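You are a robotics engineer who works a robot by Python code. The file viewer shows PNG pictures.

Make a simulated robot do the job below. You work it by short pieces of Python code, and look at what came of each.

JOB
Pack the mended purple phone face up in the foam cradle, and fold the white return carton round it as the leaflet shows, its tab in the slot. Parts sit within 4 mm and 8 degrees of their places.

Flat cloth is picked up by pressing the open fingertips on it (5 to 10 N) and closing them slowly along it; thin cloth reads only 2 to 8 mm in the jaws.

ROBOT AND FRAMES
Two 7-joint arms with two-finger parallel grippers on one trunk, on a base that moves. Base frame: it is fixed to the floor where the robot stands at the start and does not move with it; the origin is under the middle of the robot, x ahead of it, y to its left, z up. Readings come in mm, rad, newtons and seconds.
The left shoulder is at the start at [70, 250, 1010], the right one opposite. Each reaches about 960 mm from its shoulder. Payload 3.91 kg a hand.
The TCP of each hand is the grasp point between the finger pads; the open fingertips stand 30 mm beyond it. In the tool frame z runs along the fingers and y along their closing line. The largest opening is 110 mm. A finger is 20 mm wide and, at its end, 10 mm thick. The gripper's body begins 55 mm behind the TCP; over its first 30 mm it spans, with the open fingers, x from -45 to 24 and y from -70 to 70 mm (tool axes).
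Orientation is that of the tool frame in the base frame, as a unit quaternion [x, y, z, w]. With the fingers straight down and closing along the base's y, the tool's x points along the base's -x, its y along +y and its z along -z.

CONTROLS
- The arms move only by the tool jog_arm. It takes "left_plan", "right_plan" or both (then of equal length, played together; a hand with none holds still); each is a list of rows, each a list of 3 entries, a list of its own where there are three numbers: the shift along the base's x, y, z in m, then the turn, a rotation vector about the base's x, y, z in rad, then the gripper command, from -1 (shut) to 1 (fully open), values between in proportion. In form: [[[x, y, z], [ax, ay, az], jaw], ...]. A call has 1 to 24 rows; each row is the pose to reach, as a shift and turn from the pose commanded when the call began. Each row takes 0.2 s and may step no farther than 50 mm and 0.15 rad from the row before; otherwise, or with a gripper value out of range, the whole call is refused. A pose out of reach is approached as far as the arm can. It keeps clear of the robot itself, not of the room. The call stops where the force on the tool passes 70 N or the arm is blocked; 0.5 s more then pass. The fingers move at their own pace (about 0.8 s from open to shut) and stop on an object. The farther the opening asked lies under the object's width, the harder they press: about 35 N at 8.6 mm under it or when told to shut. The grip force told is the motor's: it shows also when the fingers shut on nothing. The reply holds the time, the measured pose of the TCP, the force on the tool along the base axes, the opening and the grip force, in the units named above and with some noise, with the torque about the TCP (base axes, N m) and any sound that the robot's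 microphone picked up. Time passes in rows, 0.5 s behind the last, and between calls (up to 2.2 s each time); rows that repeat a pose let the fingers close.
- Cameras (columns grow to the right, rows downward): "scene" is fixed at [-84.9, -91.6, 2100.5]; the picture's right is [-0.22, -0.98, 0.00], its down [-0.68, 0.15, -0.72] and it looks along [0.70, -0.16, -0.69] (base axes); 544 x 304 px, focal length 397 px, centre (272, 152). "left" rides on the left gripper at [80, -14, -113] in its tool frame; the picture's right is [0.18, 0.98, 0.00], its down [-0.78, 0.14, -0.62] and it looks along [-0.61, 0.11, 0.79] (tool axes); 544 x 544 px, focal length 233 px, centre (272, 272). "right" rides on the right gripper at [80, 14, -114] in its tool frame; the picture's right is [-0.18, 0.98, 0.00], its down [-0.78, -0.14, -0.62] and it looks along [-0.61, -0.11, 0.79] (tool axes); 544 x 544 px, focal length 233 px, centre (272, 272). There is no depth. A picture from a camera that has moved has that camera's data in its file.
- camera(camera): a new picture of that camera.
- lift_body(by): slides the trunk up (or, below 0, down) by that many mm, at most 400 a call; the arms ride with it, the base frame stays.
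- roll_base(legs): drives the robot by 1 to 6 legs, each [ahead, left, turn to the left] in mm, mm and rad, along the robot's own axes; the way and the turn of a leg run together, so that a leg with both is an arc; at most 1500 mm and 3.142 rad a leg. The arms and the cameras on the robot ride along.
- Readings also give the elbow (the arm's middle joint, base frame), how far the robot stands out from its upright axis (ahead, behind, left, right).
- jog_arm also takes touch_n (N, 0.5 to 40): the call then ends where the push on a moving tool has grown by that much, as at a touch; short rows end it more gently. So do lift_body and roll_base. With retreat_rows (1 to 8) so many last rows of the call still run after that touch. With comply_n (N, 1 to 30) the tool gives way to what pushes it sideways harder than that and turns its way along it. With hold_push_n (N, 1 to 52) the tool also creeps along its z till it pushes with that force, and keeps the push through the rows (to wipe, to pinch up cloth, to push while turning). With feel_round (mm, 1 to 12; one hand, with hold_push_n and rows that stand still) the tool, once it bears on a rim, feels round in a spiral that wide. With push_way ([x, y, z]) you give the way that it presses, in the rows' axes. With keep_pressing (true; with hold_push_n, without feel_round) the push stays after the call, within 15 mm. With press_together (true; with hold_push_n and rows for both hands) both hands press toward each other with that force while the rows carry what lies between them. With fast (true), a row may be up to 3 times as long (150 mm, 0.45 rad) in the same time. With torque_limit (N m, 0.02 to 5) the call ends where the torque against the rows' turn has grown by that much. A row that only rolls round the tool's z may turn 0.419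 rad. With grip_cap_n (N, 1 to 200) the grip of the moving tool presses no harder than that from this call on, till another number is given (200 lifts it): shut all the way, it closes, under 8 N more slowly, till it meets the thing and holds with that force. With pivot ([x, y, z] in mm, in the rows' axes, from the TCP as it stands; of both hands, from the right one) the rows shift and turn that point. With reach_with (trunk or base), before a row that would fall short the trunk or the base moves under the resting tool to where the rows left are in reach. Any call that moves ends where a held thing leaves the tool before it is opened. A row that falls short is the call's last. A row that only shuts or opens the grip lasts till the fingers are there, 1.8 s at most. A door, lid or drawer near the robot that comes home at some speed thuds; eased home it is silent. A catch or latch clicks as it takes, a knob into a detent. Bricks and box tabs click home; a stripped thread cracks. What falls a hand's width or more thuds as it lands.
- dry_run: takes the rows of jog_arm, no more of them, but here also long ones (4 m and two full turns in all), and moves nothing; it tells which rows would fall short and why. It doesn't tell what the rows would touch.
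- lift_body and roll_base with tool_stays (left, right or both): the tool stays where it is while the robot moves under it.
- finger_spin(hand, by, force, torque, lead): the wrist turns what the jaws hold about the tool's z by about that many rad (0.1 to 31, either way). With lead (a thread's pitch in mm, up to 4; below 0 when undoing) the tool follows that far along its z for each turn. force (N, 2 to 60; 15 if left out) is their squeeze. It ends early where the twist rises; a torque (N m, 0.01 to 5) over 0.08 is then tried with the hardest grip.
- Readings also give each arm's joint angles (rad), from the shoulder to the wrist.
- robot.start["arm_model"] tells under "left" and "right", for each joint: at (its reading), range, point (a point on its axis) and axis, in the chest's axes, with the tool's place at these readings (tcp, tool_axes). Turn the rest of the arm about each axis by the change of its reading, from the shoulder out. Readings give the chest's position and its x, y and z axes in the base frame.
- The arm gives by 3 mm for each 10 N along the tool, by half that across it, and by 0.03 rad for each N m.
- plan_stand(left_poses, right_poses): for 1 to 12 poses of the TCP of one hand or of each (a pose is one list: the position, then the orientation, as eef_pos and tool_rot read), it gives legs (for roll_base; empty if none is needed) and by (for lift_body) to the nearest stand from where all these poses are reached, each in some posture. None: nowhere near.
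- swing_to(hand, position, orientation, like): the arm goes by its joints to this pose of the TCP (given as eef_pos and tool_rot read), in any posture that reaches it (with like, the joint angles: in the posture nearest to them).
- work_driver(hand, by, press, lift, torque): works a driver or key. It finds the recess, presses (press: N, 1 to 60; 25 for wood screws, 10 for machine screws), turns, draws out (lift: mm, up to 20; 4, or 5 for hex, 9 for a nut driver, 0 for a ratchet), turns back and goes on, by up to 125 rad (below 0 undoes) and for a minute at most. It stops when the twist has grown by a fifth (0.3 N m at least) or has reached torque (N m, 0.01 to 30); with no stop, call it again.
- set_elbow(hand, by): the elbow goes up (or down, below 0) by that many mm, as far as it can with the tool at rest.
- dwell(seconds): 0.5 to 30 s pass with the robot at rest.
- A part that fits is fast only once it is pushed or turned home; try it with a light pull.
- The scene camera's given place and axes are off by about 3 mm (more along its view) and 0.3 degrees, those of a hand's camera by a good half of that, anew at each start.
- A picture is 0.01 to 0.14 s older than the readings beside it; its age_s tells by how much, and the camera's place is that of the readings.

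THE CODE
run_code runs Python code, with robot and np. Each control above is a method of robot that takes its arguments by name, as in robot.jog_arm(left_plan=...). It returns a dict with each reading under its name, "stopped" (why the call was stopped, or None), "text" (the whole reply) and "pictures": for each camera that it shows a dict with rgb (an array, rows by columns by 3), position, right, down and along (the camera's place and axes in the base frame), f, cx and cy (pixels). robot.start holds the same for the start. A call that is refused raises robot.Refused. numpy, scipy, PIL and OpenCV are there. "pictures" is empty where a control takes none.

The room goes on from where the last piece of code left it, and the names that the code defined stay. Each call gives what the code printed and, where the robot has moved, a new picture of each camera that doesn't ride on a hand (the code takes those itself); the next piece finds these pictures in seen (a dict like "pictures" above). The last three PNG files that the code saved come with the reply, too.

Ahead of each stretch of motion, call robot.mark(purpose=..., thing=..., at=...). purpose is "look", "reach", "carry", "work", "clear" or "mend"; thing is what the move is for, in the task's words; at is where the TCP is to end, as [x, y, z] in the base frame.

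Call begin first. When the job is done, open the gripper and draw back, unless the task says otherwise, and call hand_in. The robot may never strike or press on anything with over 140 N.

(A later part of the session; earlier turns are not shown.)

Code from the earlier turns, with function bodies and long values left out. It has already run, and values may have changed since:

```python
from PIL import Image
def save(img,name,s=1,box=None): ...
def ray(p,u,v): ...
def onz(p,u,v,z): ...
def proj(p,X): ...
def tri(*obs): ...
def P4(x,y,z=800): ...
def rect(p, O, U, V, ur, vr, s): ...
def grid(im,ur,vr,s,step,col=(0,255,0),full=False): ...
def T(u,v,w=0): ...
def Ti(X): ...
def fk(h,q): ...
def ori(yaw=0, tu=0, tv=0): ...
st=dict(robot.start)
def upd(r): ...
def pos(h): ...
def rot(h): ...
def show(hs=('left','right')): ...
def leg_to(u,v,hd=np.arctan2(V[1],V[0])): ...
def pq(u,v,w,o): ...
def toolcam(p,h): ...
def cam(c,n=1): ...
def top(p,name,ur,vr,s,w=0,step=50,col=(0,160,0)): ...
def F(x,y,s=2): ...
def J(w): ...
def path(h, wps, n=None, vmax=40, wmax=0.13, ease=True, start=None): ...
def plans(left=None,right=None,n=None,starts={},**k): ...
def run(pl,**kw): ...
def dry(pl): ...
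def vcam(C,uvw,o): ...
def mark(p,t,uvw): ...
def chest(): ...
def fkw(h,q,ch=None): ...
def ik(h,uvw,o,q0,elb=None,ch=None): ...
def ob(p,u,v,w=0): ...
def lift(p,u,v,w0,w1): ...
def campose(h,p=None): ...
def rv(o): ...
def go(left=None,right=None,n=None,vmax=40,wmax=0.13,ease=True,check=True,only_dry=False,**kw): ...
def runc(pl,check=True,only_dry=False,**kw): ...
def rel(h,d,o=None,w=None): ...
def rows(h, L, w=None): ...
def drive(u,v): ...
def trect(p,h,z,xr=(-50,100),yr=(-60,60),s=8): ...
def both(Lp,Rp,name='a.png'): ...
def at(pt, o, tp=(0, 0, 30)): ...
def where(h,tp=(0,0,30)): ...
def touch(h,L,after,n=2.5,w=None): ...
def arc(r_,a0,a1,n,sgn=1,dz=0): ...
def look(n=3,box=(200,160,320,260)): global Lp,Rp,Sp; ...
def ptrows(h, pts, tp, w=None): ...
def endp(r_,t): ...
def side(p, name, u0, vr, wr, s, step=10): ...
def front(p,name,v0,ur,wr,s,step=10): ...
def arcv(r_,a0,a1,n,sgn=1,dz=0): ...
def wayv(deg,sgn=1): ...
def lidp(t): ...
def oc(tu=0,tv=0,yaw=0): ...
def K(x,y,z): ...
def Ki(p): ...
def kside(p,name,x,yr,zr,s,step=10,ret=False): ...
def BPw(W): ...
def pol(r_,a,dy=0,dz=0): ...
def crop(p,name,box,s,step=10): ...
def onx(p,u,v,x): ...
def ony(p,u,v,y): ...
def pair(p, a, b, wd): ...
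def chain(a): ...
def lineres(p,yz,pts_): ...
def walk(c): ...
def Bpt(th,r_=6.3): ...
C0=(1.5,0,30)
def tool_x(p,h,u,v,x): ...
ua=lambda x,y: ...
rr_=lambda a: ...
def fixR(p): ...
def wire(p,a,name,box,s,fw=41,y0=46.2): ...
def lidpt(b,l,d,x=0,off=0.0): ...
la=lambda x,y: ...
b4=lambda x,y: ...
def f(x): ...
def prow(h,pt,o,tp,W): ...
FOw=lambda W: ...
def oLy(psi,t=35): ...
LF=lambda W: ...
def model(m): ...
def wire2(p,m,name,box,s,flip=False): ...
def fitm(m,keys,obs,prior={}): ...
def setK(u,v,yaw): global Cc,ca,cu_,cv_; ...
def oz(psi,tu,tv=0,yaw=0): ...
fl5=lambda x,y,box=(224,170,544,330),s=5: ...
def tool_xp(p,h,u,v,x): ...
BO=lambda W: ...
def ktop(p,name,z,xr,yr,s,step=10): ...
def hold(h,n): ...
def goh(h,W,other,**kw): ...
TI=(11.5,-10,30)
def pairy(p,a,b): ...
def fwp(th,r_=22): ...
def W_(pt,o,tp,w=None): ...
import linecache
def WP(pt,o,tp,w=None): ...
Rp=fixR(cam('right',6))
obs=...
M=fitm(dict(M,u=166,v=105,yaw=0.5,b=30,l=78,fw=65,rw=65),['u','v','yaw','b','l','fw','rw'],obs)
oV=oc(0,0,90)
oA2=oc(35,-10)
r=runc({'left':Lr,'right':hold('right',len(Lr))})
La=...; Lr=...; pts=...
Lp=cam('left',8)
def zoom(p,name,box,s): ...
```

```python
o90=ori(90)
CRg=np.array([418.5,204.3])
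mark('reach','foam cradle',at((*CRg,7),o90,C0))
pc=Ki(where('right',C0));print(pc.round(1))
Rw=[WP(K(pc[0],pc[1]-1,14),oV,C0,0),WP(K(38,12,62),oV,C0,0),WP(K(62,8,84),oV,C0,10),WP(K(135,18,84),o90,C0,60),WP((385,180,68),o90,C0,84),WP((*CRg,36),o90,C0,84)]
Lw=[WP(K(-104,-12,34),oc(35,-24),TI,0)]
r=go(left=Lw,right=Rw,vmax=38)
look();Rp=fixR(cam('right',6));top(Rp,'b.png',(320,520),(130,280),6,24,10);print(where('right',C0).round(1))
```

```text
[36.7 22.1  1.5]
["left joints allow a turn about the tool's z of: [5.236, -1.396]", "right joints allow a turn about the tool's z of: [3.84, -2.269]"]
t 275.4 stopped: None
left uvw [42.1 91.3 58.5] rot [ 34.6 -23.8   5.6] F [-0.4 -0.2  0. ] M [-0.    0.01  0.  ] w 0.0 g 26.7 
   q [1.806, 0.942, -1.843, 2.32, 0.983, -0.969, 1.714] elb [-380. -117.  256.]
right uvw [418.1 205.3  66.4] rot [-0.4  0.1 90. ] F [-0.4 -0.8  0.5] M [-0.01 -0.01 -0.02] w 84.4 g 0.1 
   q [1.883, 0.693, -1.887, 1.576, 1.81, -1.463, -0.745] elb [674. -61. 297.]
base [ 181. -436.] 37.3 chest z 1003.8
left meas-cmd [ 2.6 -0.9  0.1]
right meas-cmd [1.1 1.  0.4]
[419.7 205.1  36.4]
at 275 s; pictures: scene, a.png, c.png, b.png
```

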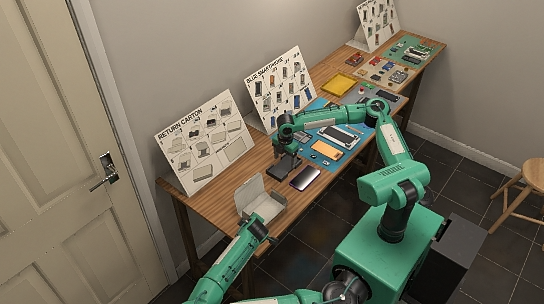

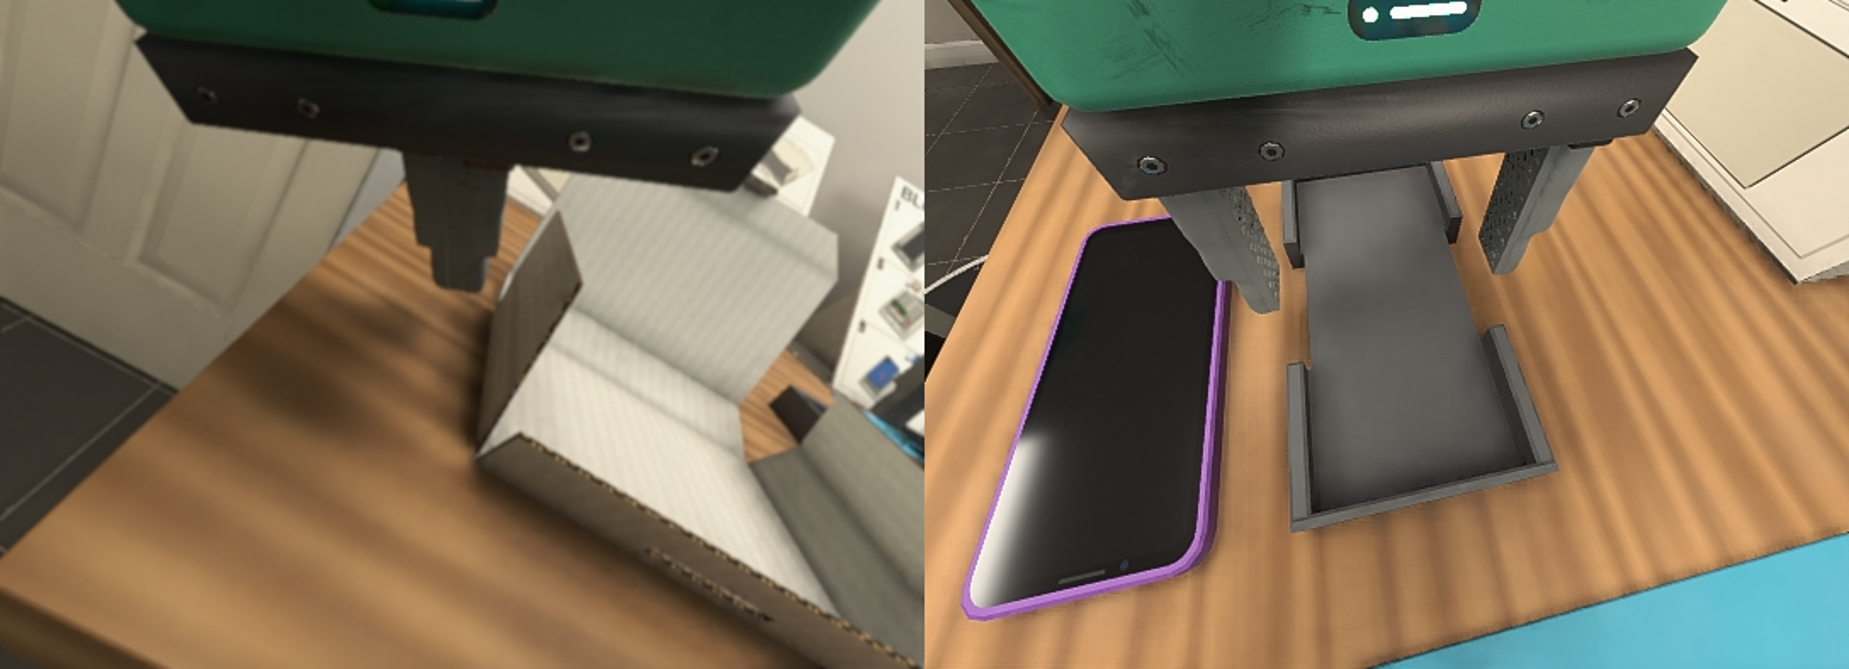

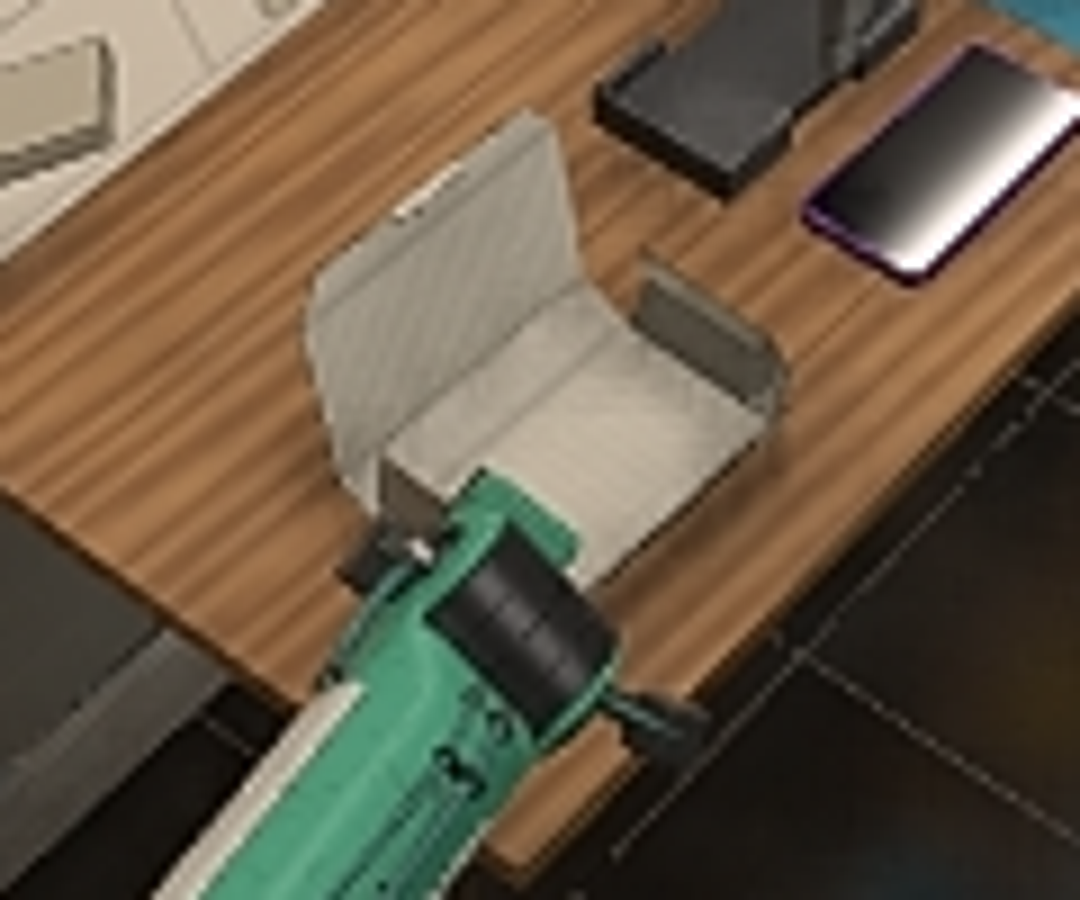

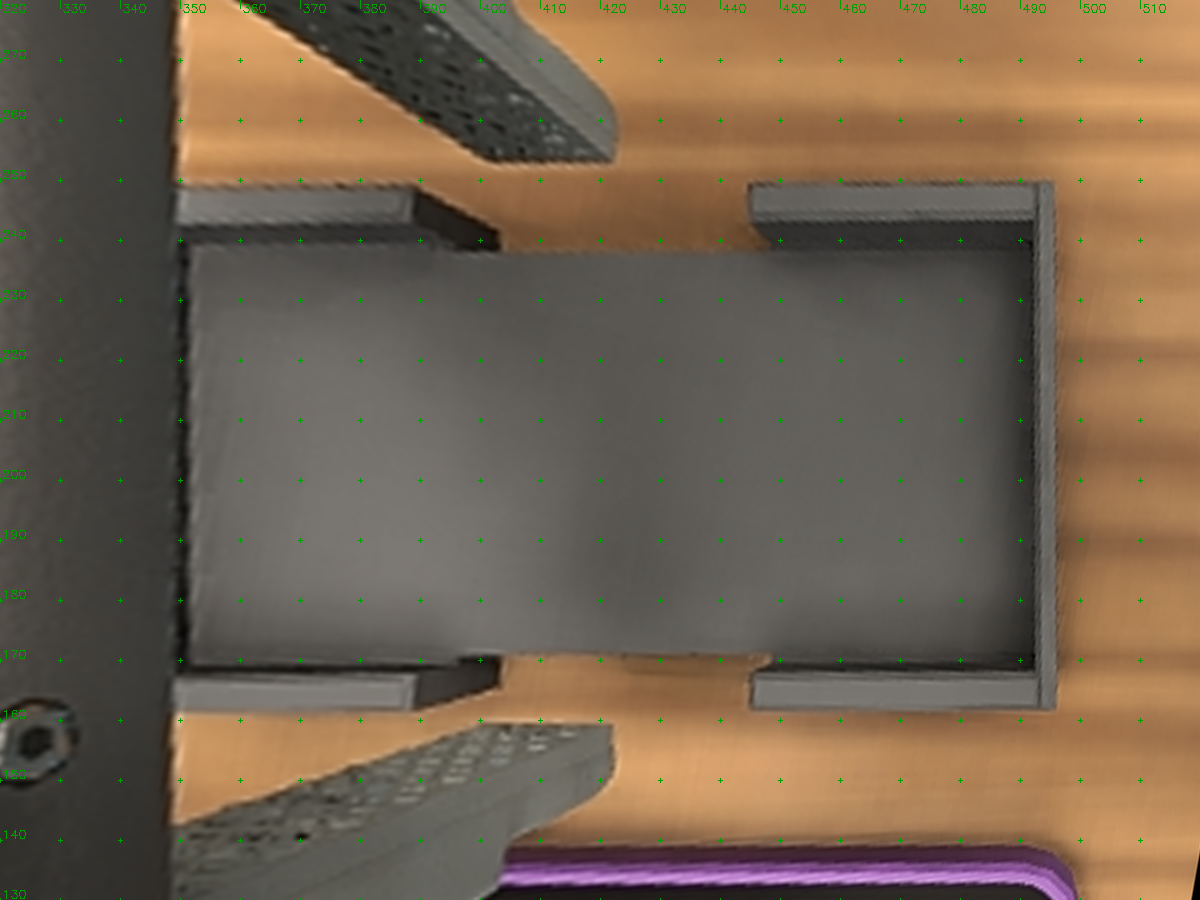

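```python
Lp=cam('left',8)
obs=[(Lp,k,la(*q_)) for k,q_ in[('F0L',(477,457)),('F1L',(521,433)),('B0R',(749,462)),('WbR',(797,446)),('TbR',(838,398)),('HR',(740,402)),('CR',(836,279)),('ER',(836,234)),('TfL',(581,285)),('TbL',(562,210)),('WbL',(492,315)),(('F1L','F1R'),(915,663)),(('F0L','F0R'),(780,662))]]
M=fitm(M,['u','v','yaw','b','l','f','fw','rw','rf','lw','lf'],obs)
r=runc({'right':ptrows('right',[((417.2,204.5,27),o90,82),((417,204.5,15),None,80),((417,204.5,8),),((417,204.5,6.6),),((417,204.5,6.6),None,60)],C0)},grip_cap_n=12)
Cg=where('right',C0);print(Cg.round(1))
Rp=fixR(cam('right',6));top(Rp,'b.png',(320,520),(130,280),6,24,10)
```

```text
{'u': 163.8, 'v': 99.9, 'yaw': -1.3, 'b': 29.7, 'l': 77.4, 'f': 73.4, 't': 87.0, 'fw': 76.2, 'rw': 72.2, 'rf': 61.9, 'lw': 78.7, 'lf': 88.2} [  3.7  -8.8   0.8   0.2   0.9  -2.2  -2.4   0.5  -0.2   1.5  -0.9  -4.6
  -0.1   0.3   0.   -0.1  -0.1  -0.4   2.   -2.2 -10.6  26.3  -0.1   5.8]
["right joints allow a turn about the tool's z of: [3.84, -2.269]"]
t 277.6 stopped: None
right uvw [416.3 205.1  37.5] rot [-0.1 -0.2 90. ] F [-0.   0.3 -0.5] M [-0.02 -0.01  0.01] w 71.5 g 10.0 
   q [1.85, 0.693, -1.911, 1.59, 1.778, -1.408, -0.733] elb [675. -60. 284.]
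base [ 181. -436.] 37.3 chest z 1003.5
right meas-cmd [0.8 0.6 0.9]
[417.9 205.1   7.5]
at 278 s; pictures: scene, b.png
```

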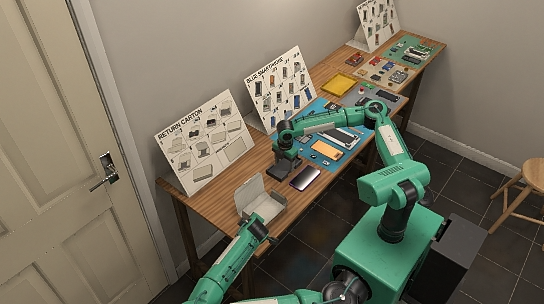

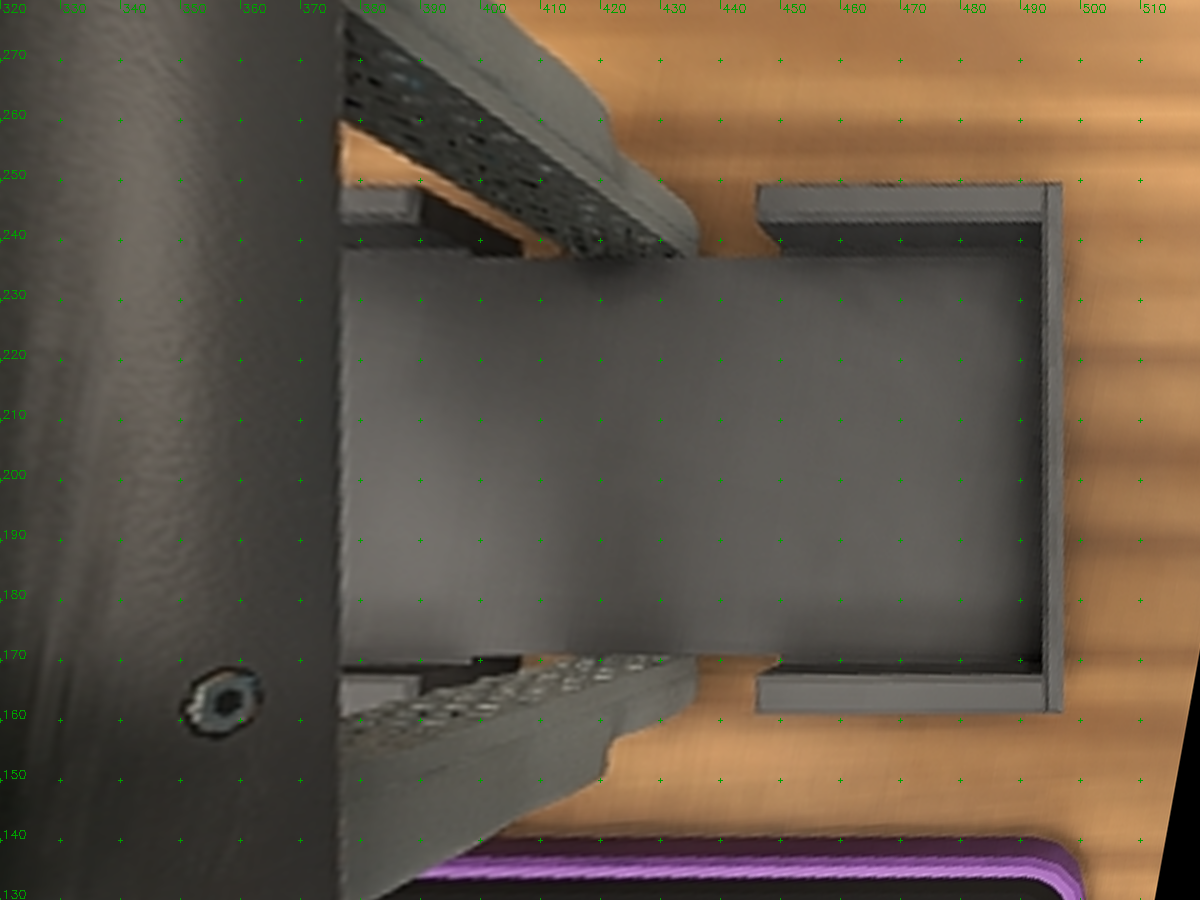

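```python
obs2=[o_ for o_ in obs if o_[1]!='WbL']
M=fitm(M,['u','v','yaw','b','l','f','fw','rw','rf','lw','lf'],obs2,{'lw':(82,0.3)})
for k in('TbR','TbL','tR'): print(k,Ki(Ti(model(M)[k])).round(1))
CB=(1.5,0,37.5)
mark('carry','foam cradle',at(K(0,0,2),oV,CB))
r=go(right=[WP((412,196,32),o90,CB),WP((375,150,72),o90,CB),WP(K(150,12,82),oV,CB),WP(K(50,0,82),oV,CB),WP(K(-3,0,76),oV,CB)],vmax=36)
look();Rp=fixR(cam('right',6));print(Ki(where('right',CB)).round(1))
```

```text
{'u': 164.2, 'v': 101.7, 'yaw': -1.7, 'b': 29.6, 'l': 77.5, 'f': 73.5, 't': 87.0, 'fw': 73.2, 'rw': 70.4, 'rf': 61.9, 'lw': 81.2, 'lf': 89.2} [ 3.1 -4.9  1.4  1.1  1.  -1.4 -2.7  0.5 -0.2  1.5 -0.9 -4.1 -0.1  0.3
  0.  -0.2 -0.8  1.6  0.8 -1.8 -0.9  8.1 -0.2]
TbR [71.2 28.4 63.5]
TbL [-87.1  28.3  69.6]
tR [ 15.5  83.9 132.1]
["right joints allow a turn about the tool's z of: [3.665, -2.793]"]
t 280.9 stopped: None
right uvw [161.5 109.9 113.5] rot [ 0.1  0.2 88.2] F [-0.4  0.5 -0.3] M [-0.01  0.01 -0.01] w 71.5 g 9.8 
   q [1.962, 0.253, -1.787, 1.649, 1.937, -1.435, -0.218] elb [516.  -2. 348.]
base [ 181. -436.] 37.3 chest z 1003.8
right meas-cmd [0.2 1.5 0. ]
[-2.9  1.4 76. ]
at 281 s; pictures: scene, a.png, c.png
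```

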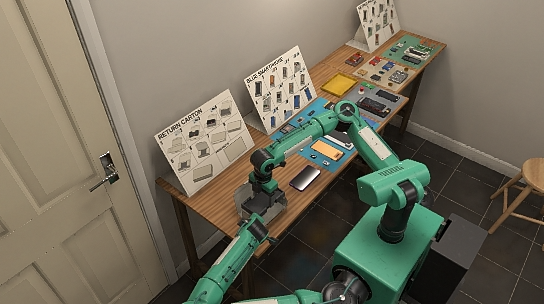

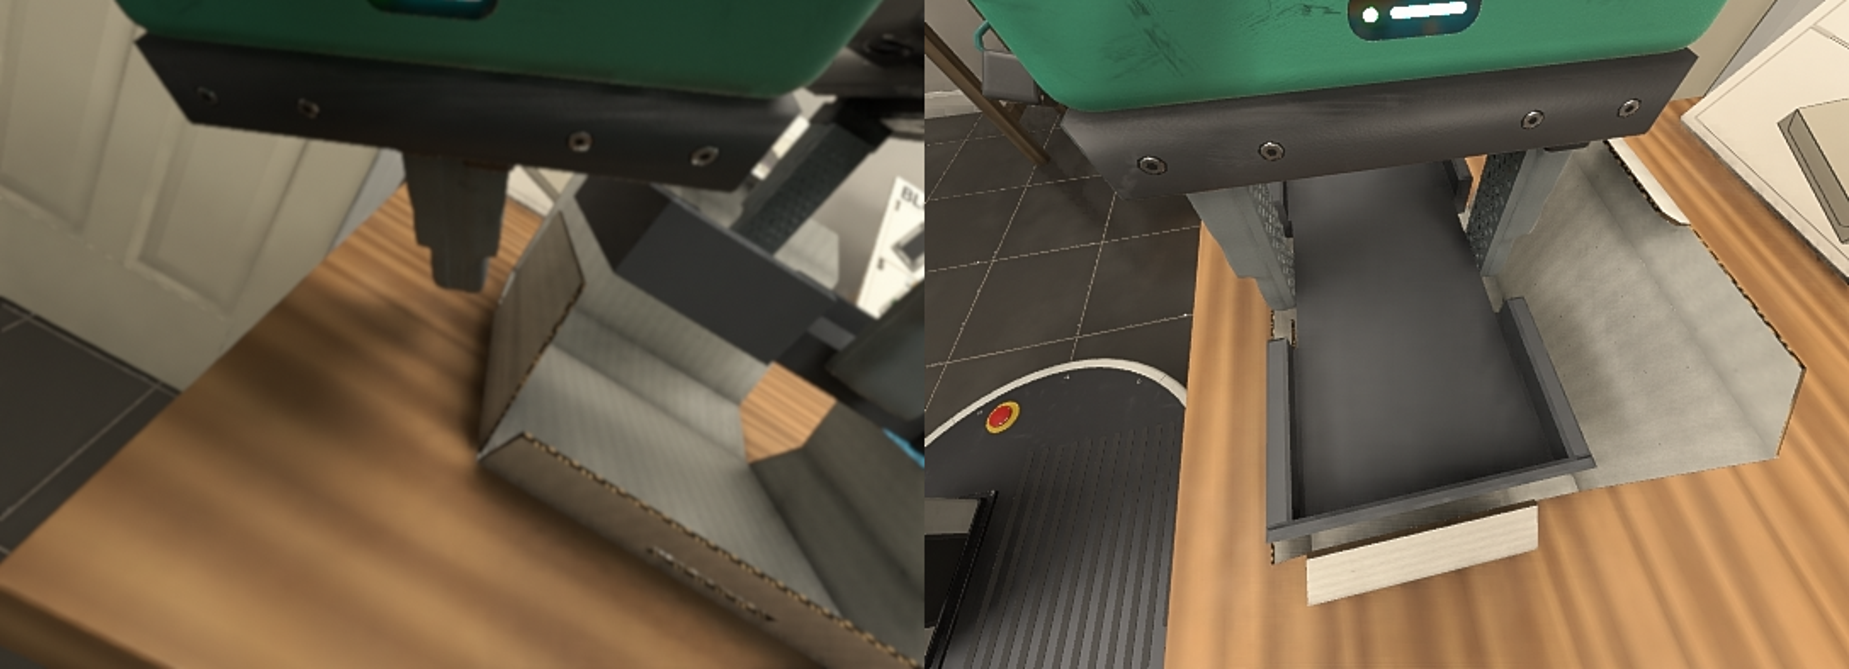

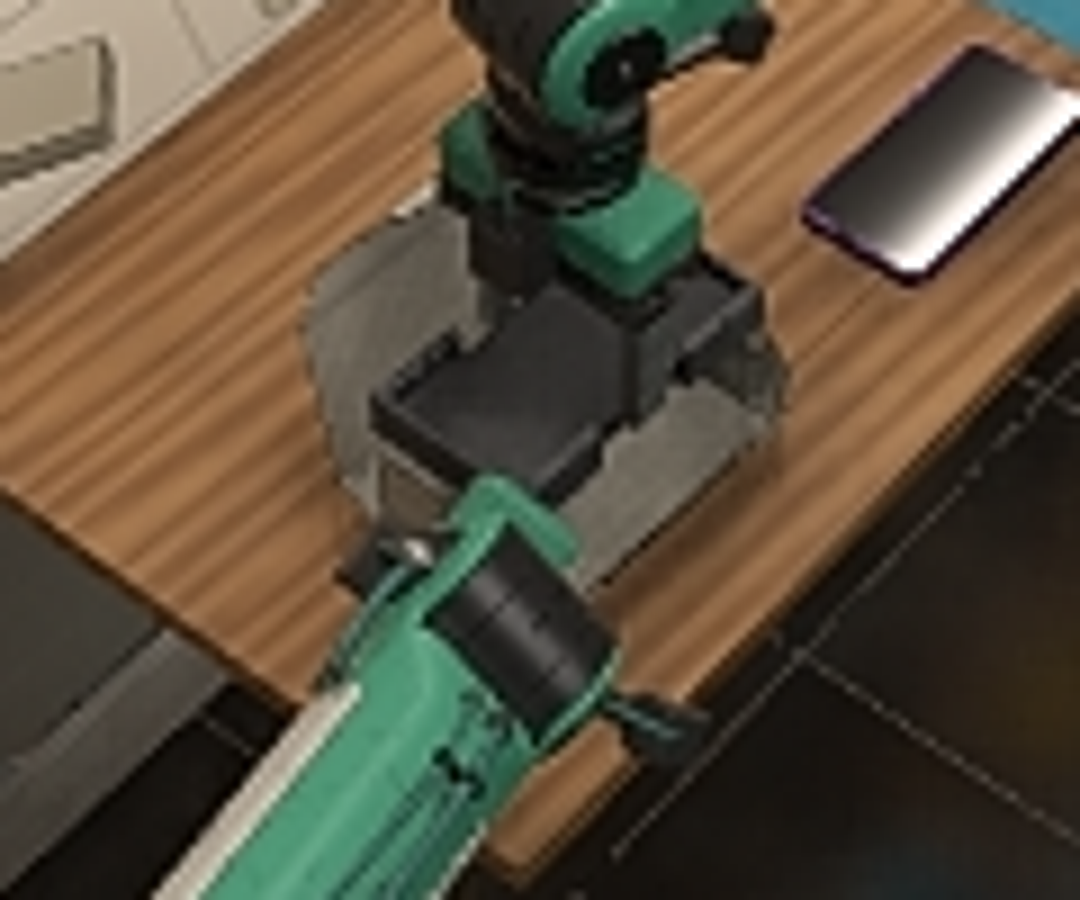

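```python
obs=[(Rp,k,ua(*q_)) for k,q_ in[('WfR',(1308,605)),('WbR',(1537,547)),('CR',(1778,455)),('ER',(1803,368)),('HR',(1577,492)),('F1R',(1272,563)),(('TfR','TbR'),(1420,531)),(('F1L','F1R'),(1272,320)),(('ER','EL'),(1690,226))]]
M=fitm(M,['u','v','yaw','b','l','f','fw','rw','rf'],obs,{'u':(165.8,0.7)})
print('tip',pair(Rp,ua(1306,558),ua(1536,501),74) if False else [Ki(lift(Rp,*ua(*q_),0,65)).round(1) for q_ in[(1306,557),(1536,501)]])
print('cradle',[Ki(lift(Rp,*ua(*q_),0,100)).round(1) for q_ in[(1268,541),(1596,465)]])
print('knee',[Ki(lift(Rp,*ua(*q_),0,27)).round(1) for q_ in[(1308,605),(1537,547)]])
print('L cam: cradle',ony(Lp,*la(616,272),-42.6).round(1),ony(Lp,*la(574,197),45.4).round(1),'flap',ony(Lp,*la(584,285),-37).round(1),ony(Lp,*la(563,210),37).round(1))
```

```text
{'u': 166.0, 'v': 107.0, 'yaw': -1.5, 'b': 43.3, 'l': 79.5, 'f': 89.1, 't': 87.0, 'fw': 68.3, 'rw': 60.2, 'rf': 69.1, 'lw': 81.2, 'lf': 89.2} [-0.5  0.  -0.3  0.1  0.2  0.7 -0.8 -1.6  1.3  1.4 -0.3  0.2  0.  -0.4
  0.6  0.2]
tip [array([133.1, -30.4,  65. ]), array([35.3, -9.6, 65. ])]
cradle [array([133.6, -20.9, 100. ]), array([ 23.8,   1.1, 100. ])]
knee [array([145.8, -59.4,  27. ]), array([ 26. , -32.8,  27. ])]
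L cam: cradle [-83.5 -42.6  77.5] [-83.7  45.4  76.3] flap [-86.1 -37.   67.4] [-86.5  37.   69.5]
at 281 s; pictures: none, as the robot has not moved
```

```python
def onz(p,u,v,z):
    o,d=ray(p,u,v);o=Ki(Ti(o));d=Ki(Ti(np.array(p['position'])+d))-o
    return o+d*(z-o[2])/d[2]
print('tip',[onz(Rp,*ua(*q_),64).round(1) for q_ in[(1306,557),(1536,501)]])
print('cradle',[onz(Rp,*ua(*q_),100).round(1) for q_ in[(1268,541),(1596,465)]])
print('knee',[onz(Rp,*ua(*q_),26).round(1) for q_ in[(1308,605),(1537,547)]])
ktop(Rp,'b.png',64,(20,130),(-70,70),8)
```

```text
tip [array([ 81.8, -39.7,  64. ]), array([81.4, 37.4, 64. ])]
cradle [array([ 75.9, -43.1, 100. ]), array([ 75.8,  46.1, 100. ])]
knee [array([ 96.4, -45.9,  26. ]), array([96.2, 43.3, 26. ])]
at 281 s; pictures: b.png
```

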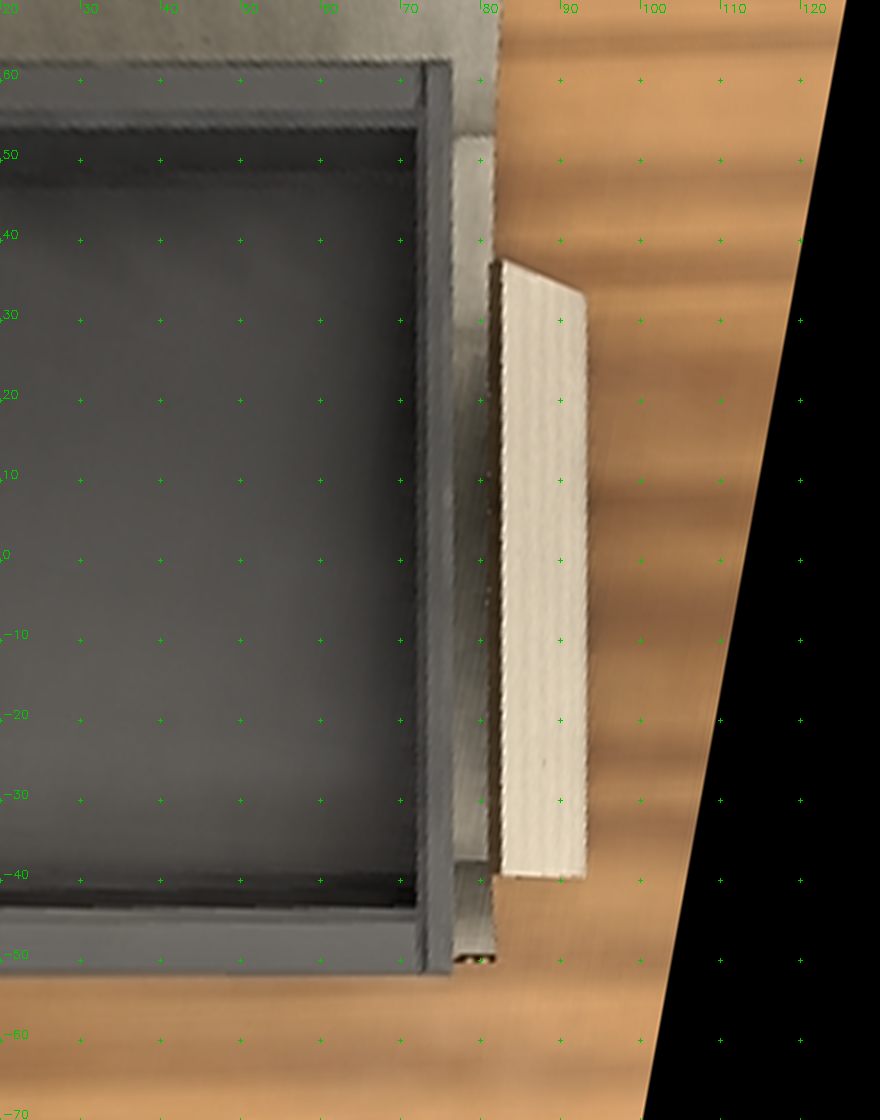

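```python
konz=onz
import re
for k_ in sorted([k for k in linecache.cache if re.fullmatch(r'code\d+',k)],key=lambda k:int(k[4:])):
    L_=linecache.getlines(k_)
    idx=[i for i,l in enumerate(L_) if l.startswith('def onz(')]
    if idx:
        j_=idx[0]+1
        while j_<len(L_) and L_[j_].startswith(' '): j_+=1
        exec(''.join(L_[idx[0]:j_]));print(k_,''.join(L_[idx[0]:j_]));break
pc=K(0.2,-1.3,0);setK(pc[0],pc[1],-1.6);oV=oc(0,0,90)
r=runc({'right':ptrows('right',[(K(-1.6,-1,73),oV),(K(-1.5,-1,64),),(K(-1.4,-1,50),),(K(-1,-0.8,32),),(K(-0.5,-0.7,16),),(K(-0.3,-0.6,7),)],CB)})
look();Rp=fixR(cam('right',6));print(Ki(where('right',CB)).round(1));ktop(Rp,'b.png',31,(-20,130),(-70,80),7)
```

```text
code2 def onz(p,u,v,z):
    o,d=ray(p,u,v); return o+d*(z-o[2])/d[2]

["right joints allow a turn about the tool's z of: [3.665, -2.793]"]
t 282.5 stopped: None
right uvw [165.6 105.9  45.3] rot [ 0.1  0.2 88.2] F [-0.   0.1  0. ] M [ 0.02 -0.03  0.02] w 71.5 g 10.2 
   q [1.88, 0.251, -1.854, 1.693, 1.847, -1.339, -0.18] elb [513.   9. 316.]
base [ 181. -436.] 37.3 chest z 1004.0
right meas-cmd [ 1.5 -0.5  0.8]
[ 1.1 -1.2  7.8]
at 282 s; pictures: scene, a.png, c.png, b.png
```

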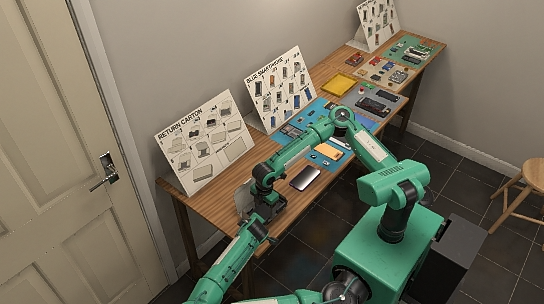

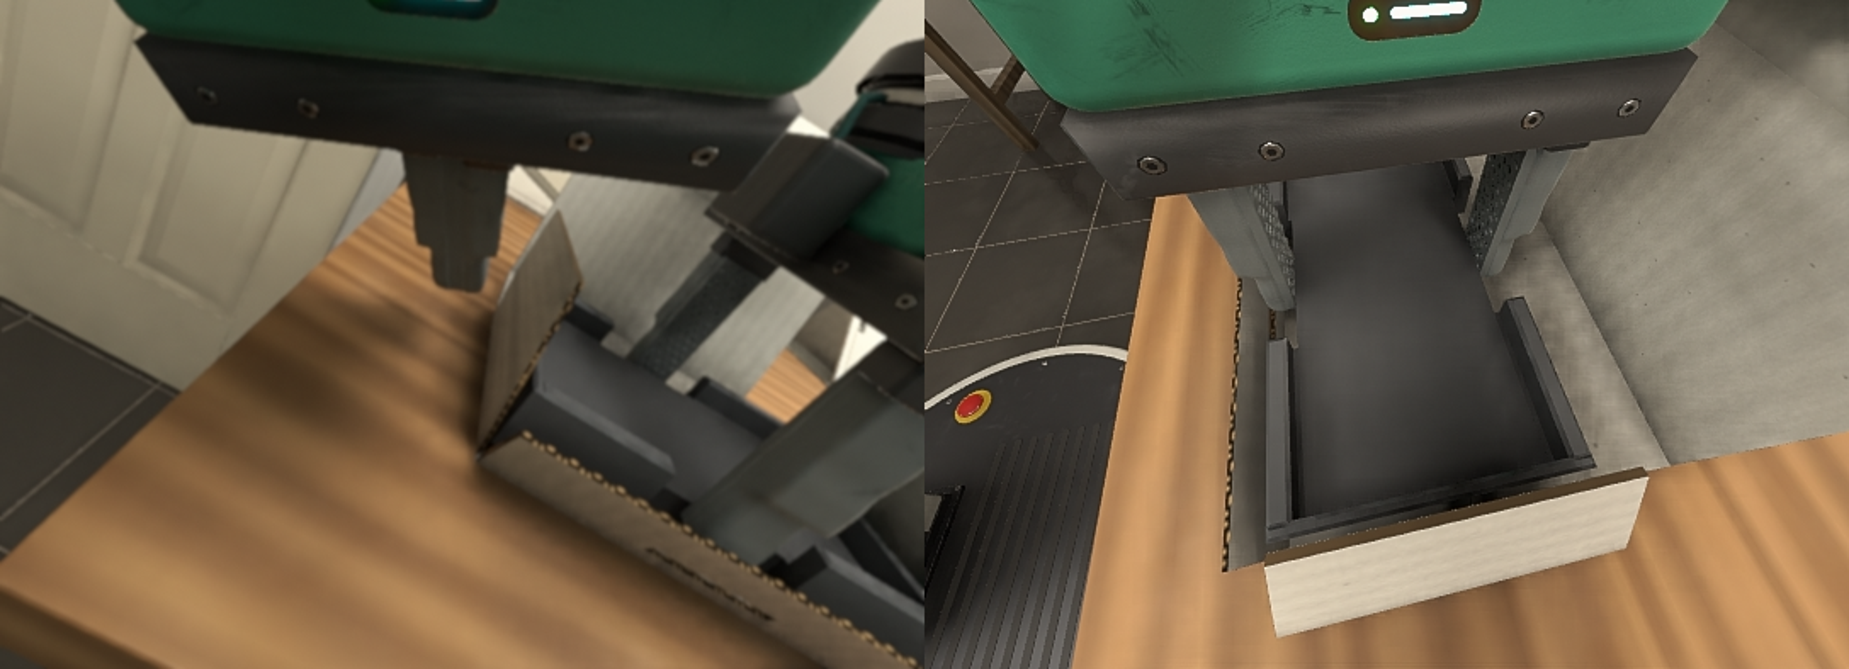

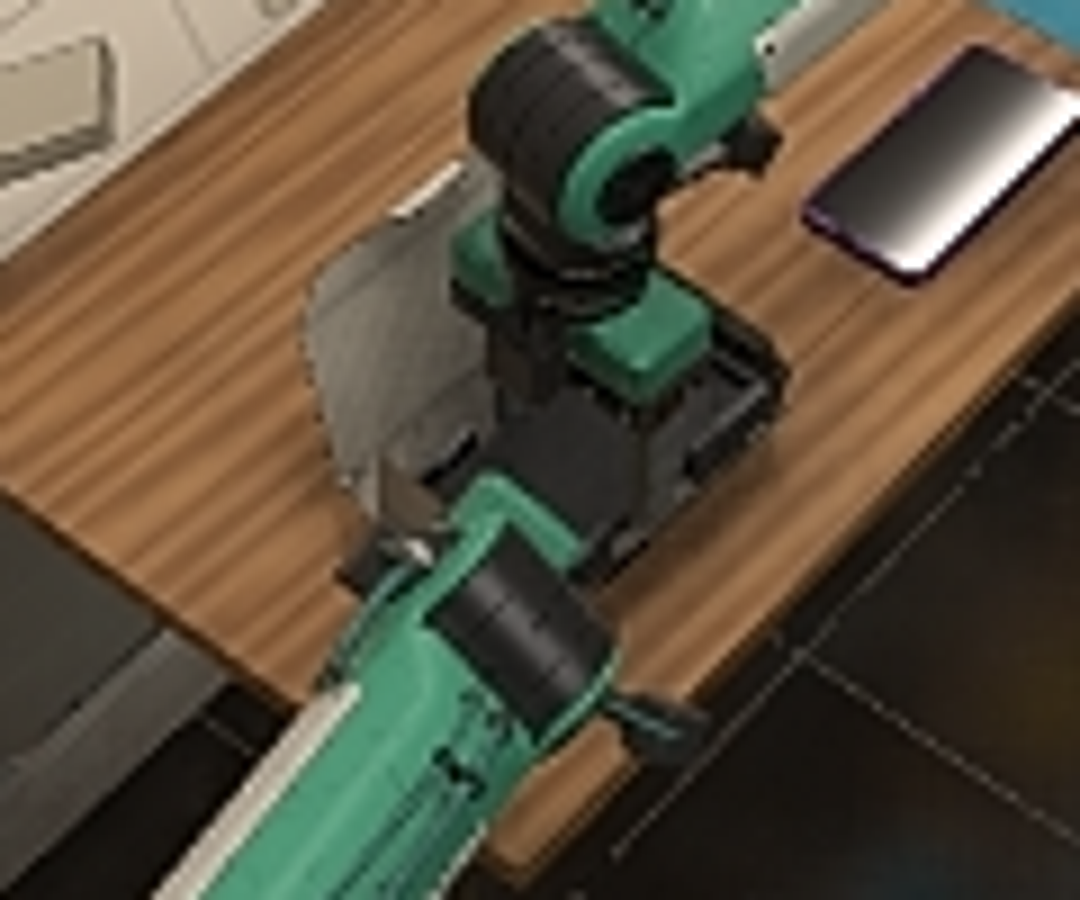

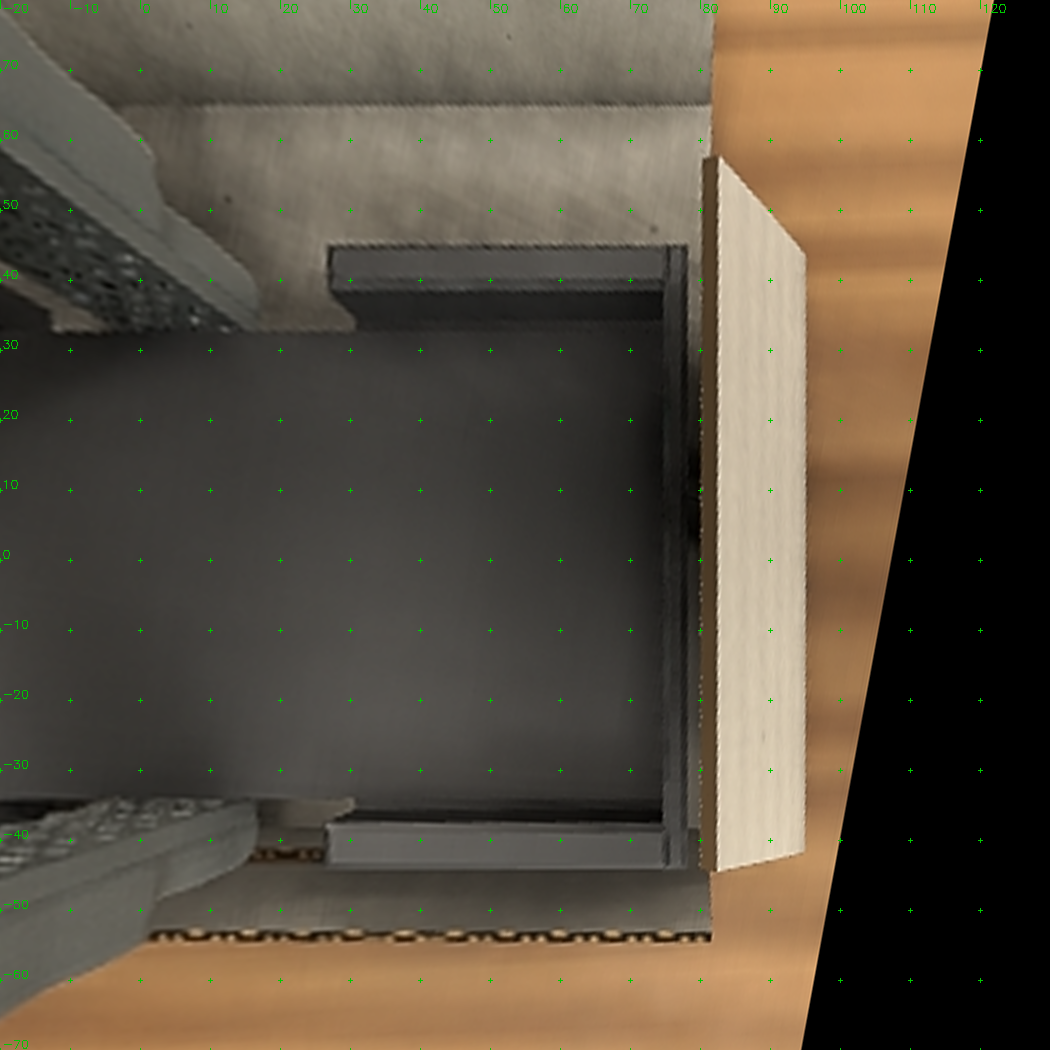

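```python
r=runc({'right':rows('right',[(0.4,0.8,-2.5),(0.5,1,-4.8),(0.5,1,-6),(0.5,1,-6.4)])})
print(Ki(where('right',CB)).round(1))
Rp=fixR(cam('right',6));ktop(Rp,'b.png',26,(-20,130),(-70,80),7)
```

```text
["right joints allow a turn about the tool's z of: [3.665, -2.793]"]
t 283.6 stopped: None
right uvw [164.8 107.8  39.8] rot [-0.  -0.1 88.3] F [-0.4 -0.6  0.8] M [ 0.02 -0.08  0.06] w 71.5 g 10.1 
   q [1.869, 0.253, -1.861, 1.695, 1.834, -1.332, -0.18] elb [515.   6. 316.]
base [ 181. -436.] 37.3 chest z 1004.0
right meas-cmd [0.2 0.3 1.7]
[0.4 0.8 2.3]
at 284 s; pictures: scene, b.png
```

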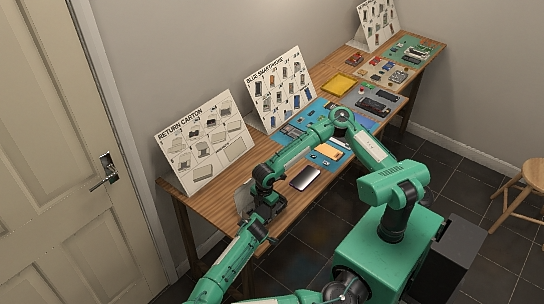

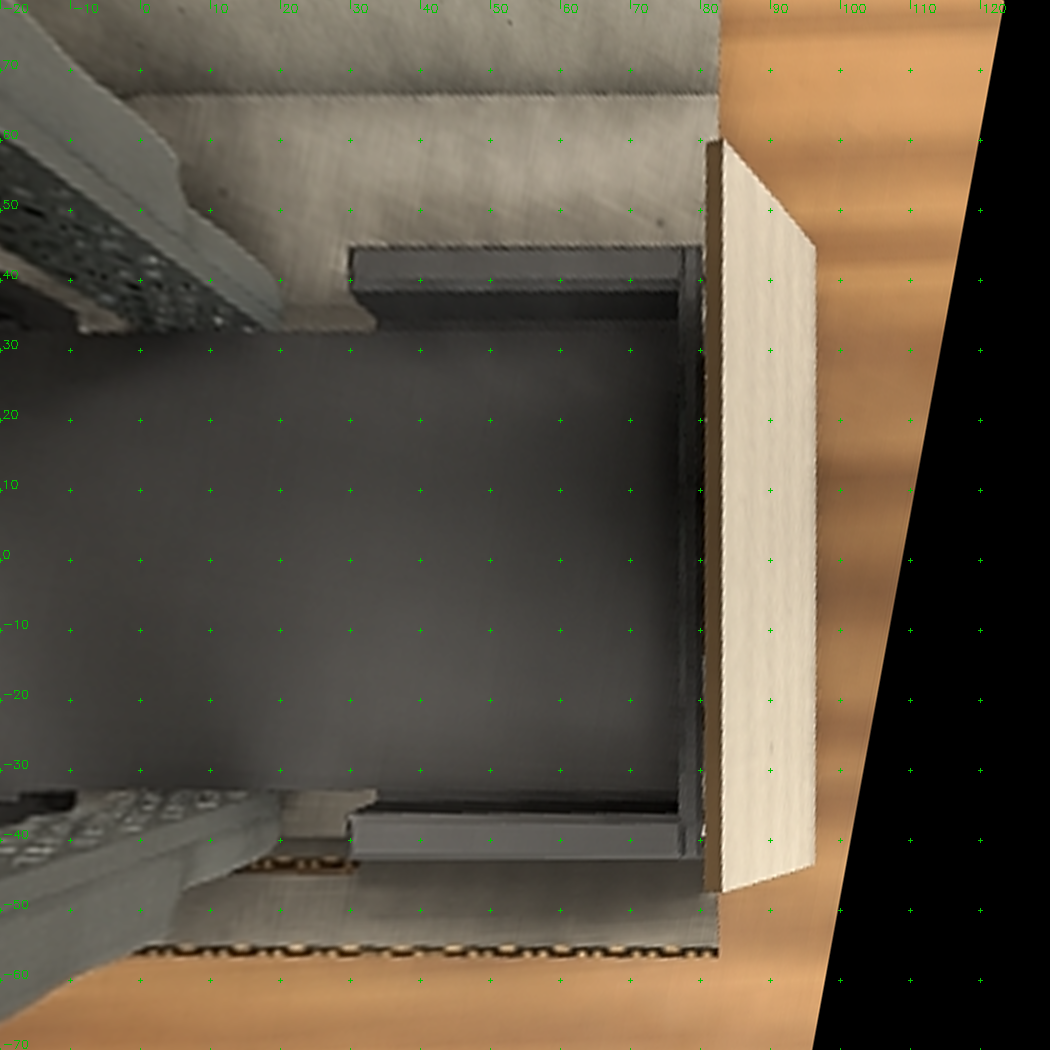

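```python
CRset=where('right',C0).copy();print(CRset)
mark('clear','foam cradle',at(K(0,0,80),oV,C0))
runc({'right':rows('right',[((0,0,0),None,76.5)])},grip_cap_n=200)
PH=np.array([424.,93.6])
if st['right_grip_width']>74.5:
    mark('reach','purple phone',at((*PH,1),o90,C0))
    go(right=[WP(K(0,0.5,34),oV,C0,77),WP(K(12,0,70),oV,C0,80),WP(K(60,0,84),oV,C0,84),WP(K(150,-4,76),o90,C0,84),WP((PH[0]-6,PH[1],40),o90,C0,84),WP((*PH,19),o90,C0,84)],vmax=40)
look();Rp=fixR(cam('right',6));top(Rp,'b.png',(330,530),(20,170),6,8.5,10);print(where('right',C0).round(1))
```

```text
[166.361 107.773   9.803]
["right joints allow a turn about the tool's z of: [3.665, -2.793]"]
t 284.2 stopped: None
right uvw [164.7 108.   39.8] rot [-0.1 -0.2 88.3] F [-0.5  0.2  0.4] M [ 0.02 -0.04  0.  ] w 76.6 g 0.0 
   q [1.869, 0.251, -1.861, 1.693, 1.834, -1.333, -0.18] elb [515.   9. 316.]
base [ 181. -436.] 37.3 chest z 1003.9
right meas-cmd [0.1 0.5 1.7]
["right joints allow a turn about the tool's z of: [3.665, -2.443]"]
t 287.4 stopped: None
right uvw [423.6  94.8  47.8] rot [ 0.2 -0.2 89.8] F [-0.  -0.4  0.4] M [0.   0.04 0.02] w 82.2 g 0.0 
   q [1.944, 0.873, -1.937, 1.974, 1.756, -1.408, -0.534] elb [ 727. -114.  296.]
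base [ 181. -436.] 37.3 chest z 1002.9
right meas-cmd [ 1.1  1.2 -1.2]
[425.1  95.   17.8]
at 287 s; pictures: scene, a.png, c.png, b.png
```

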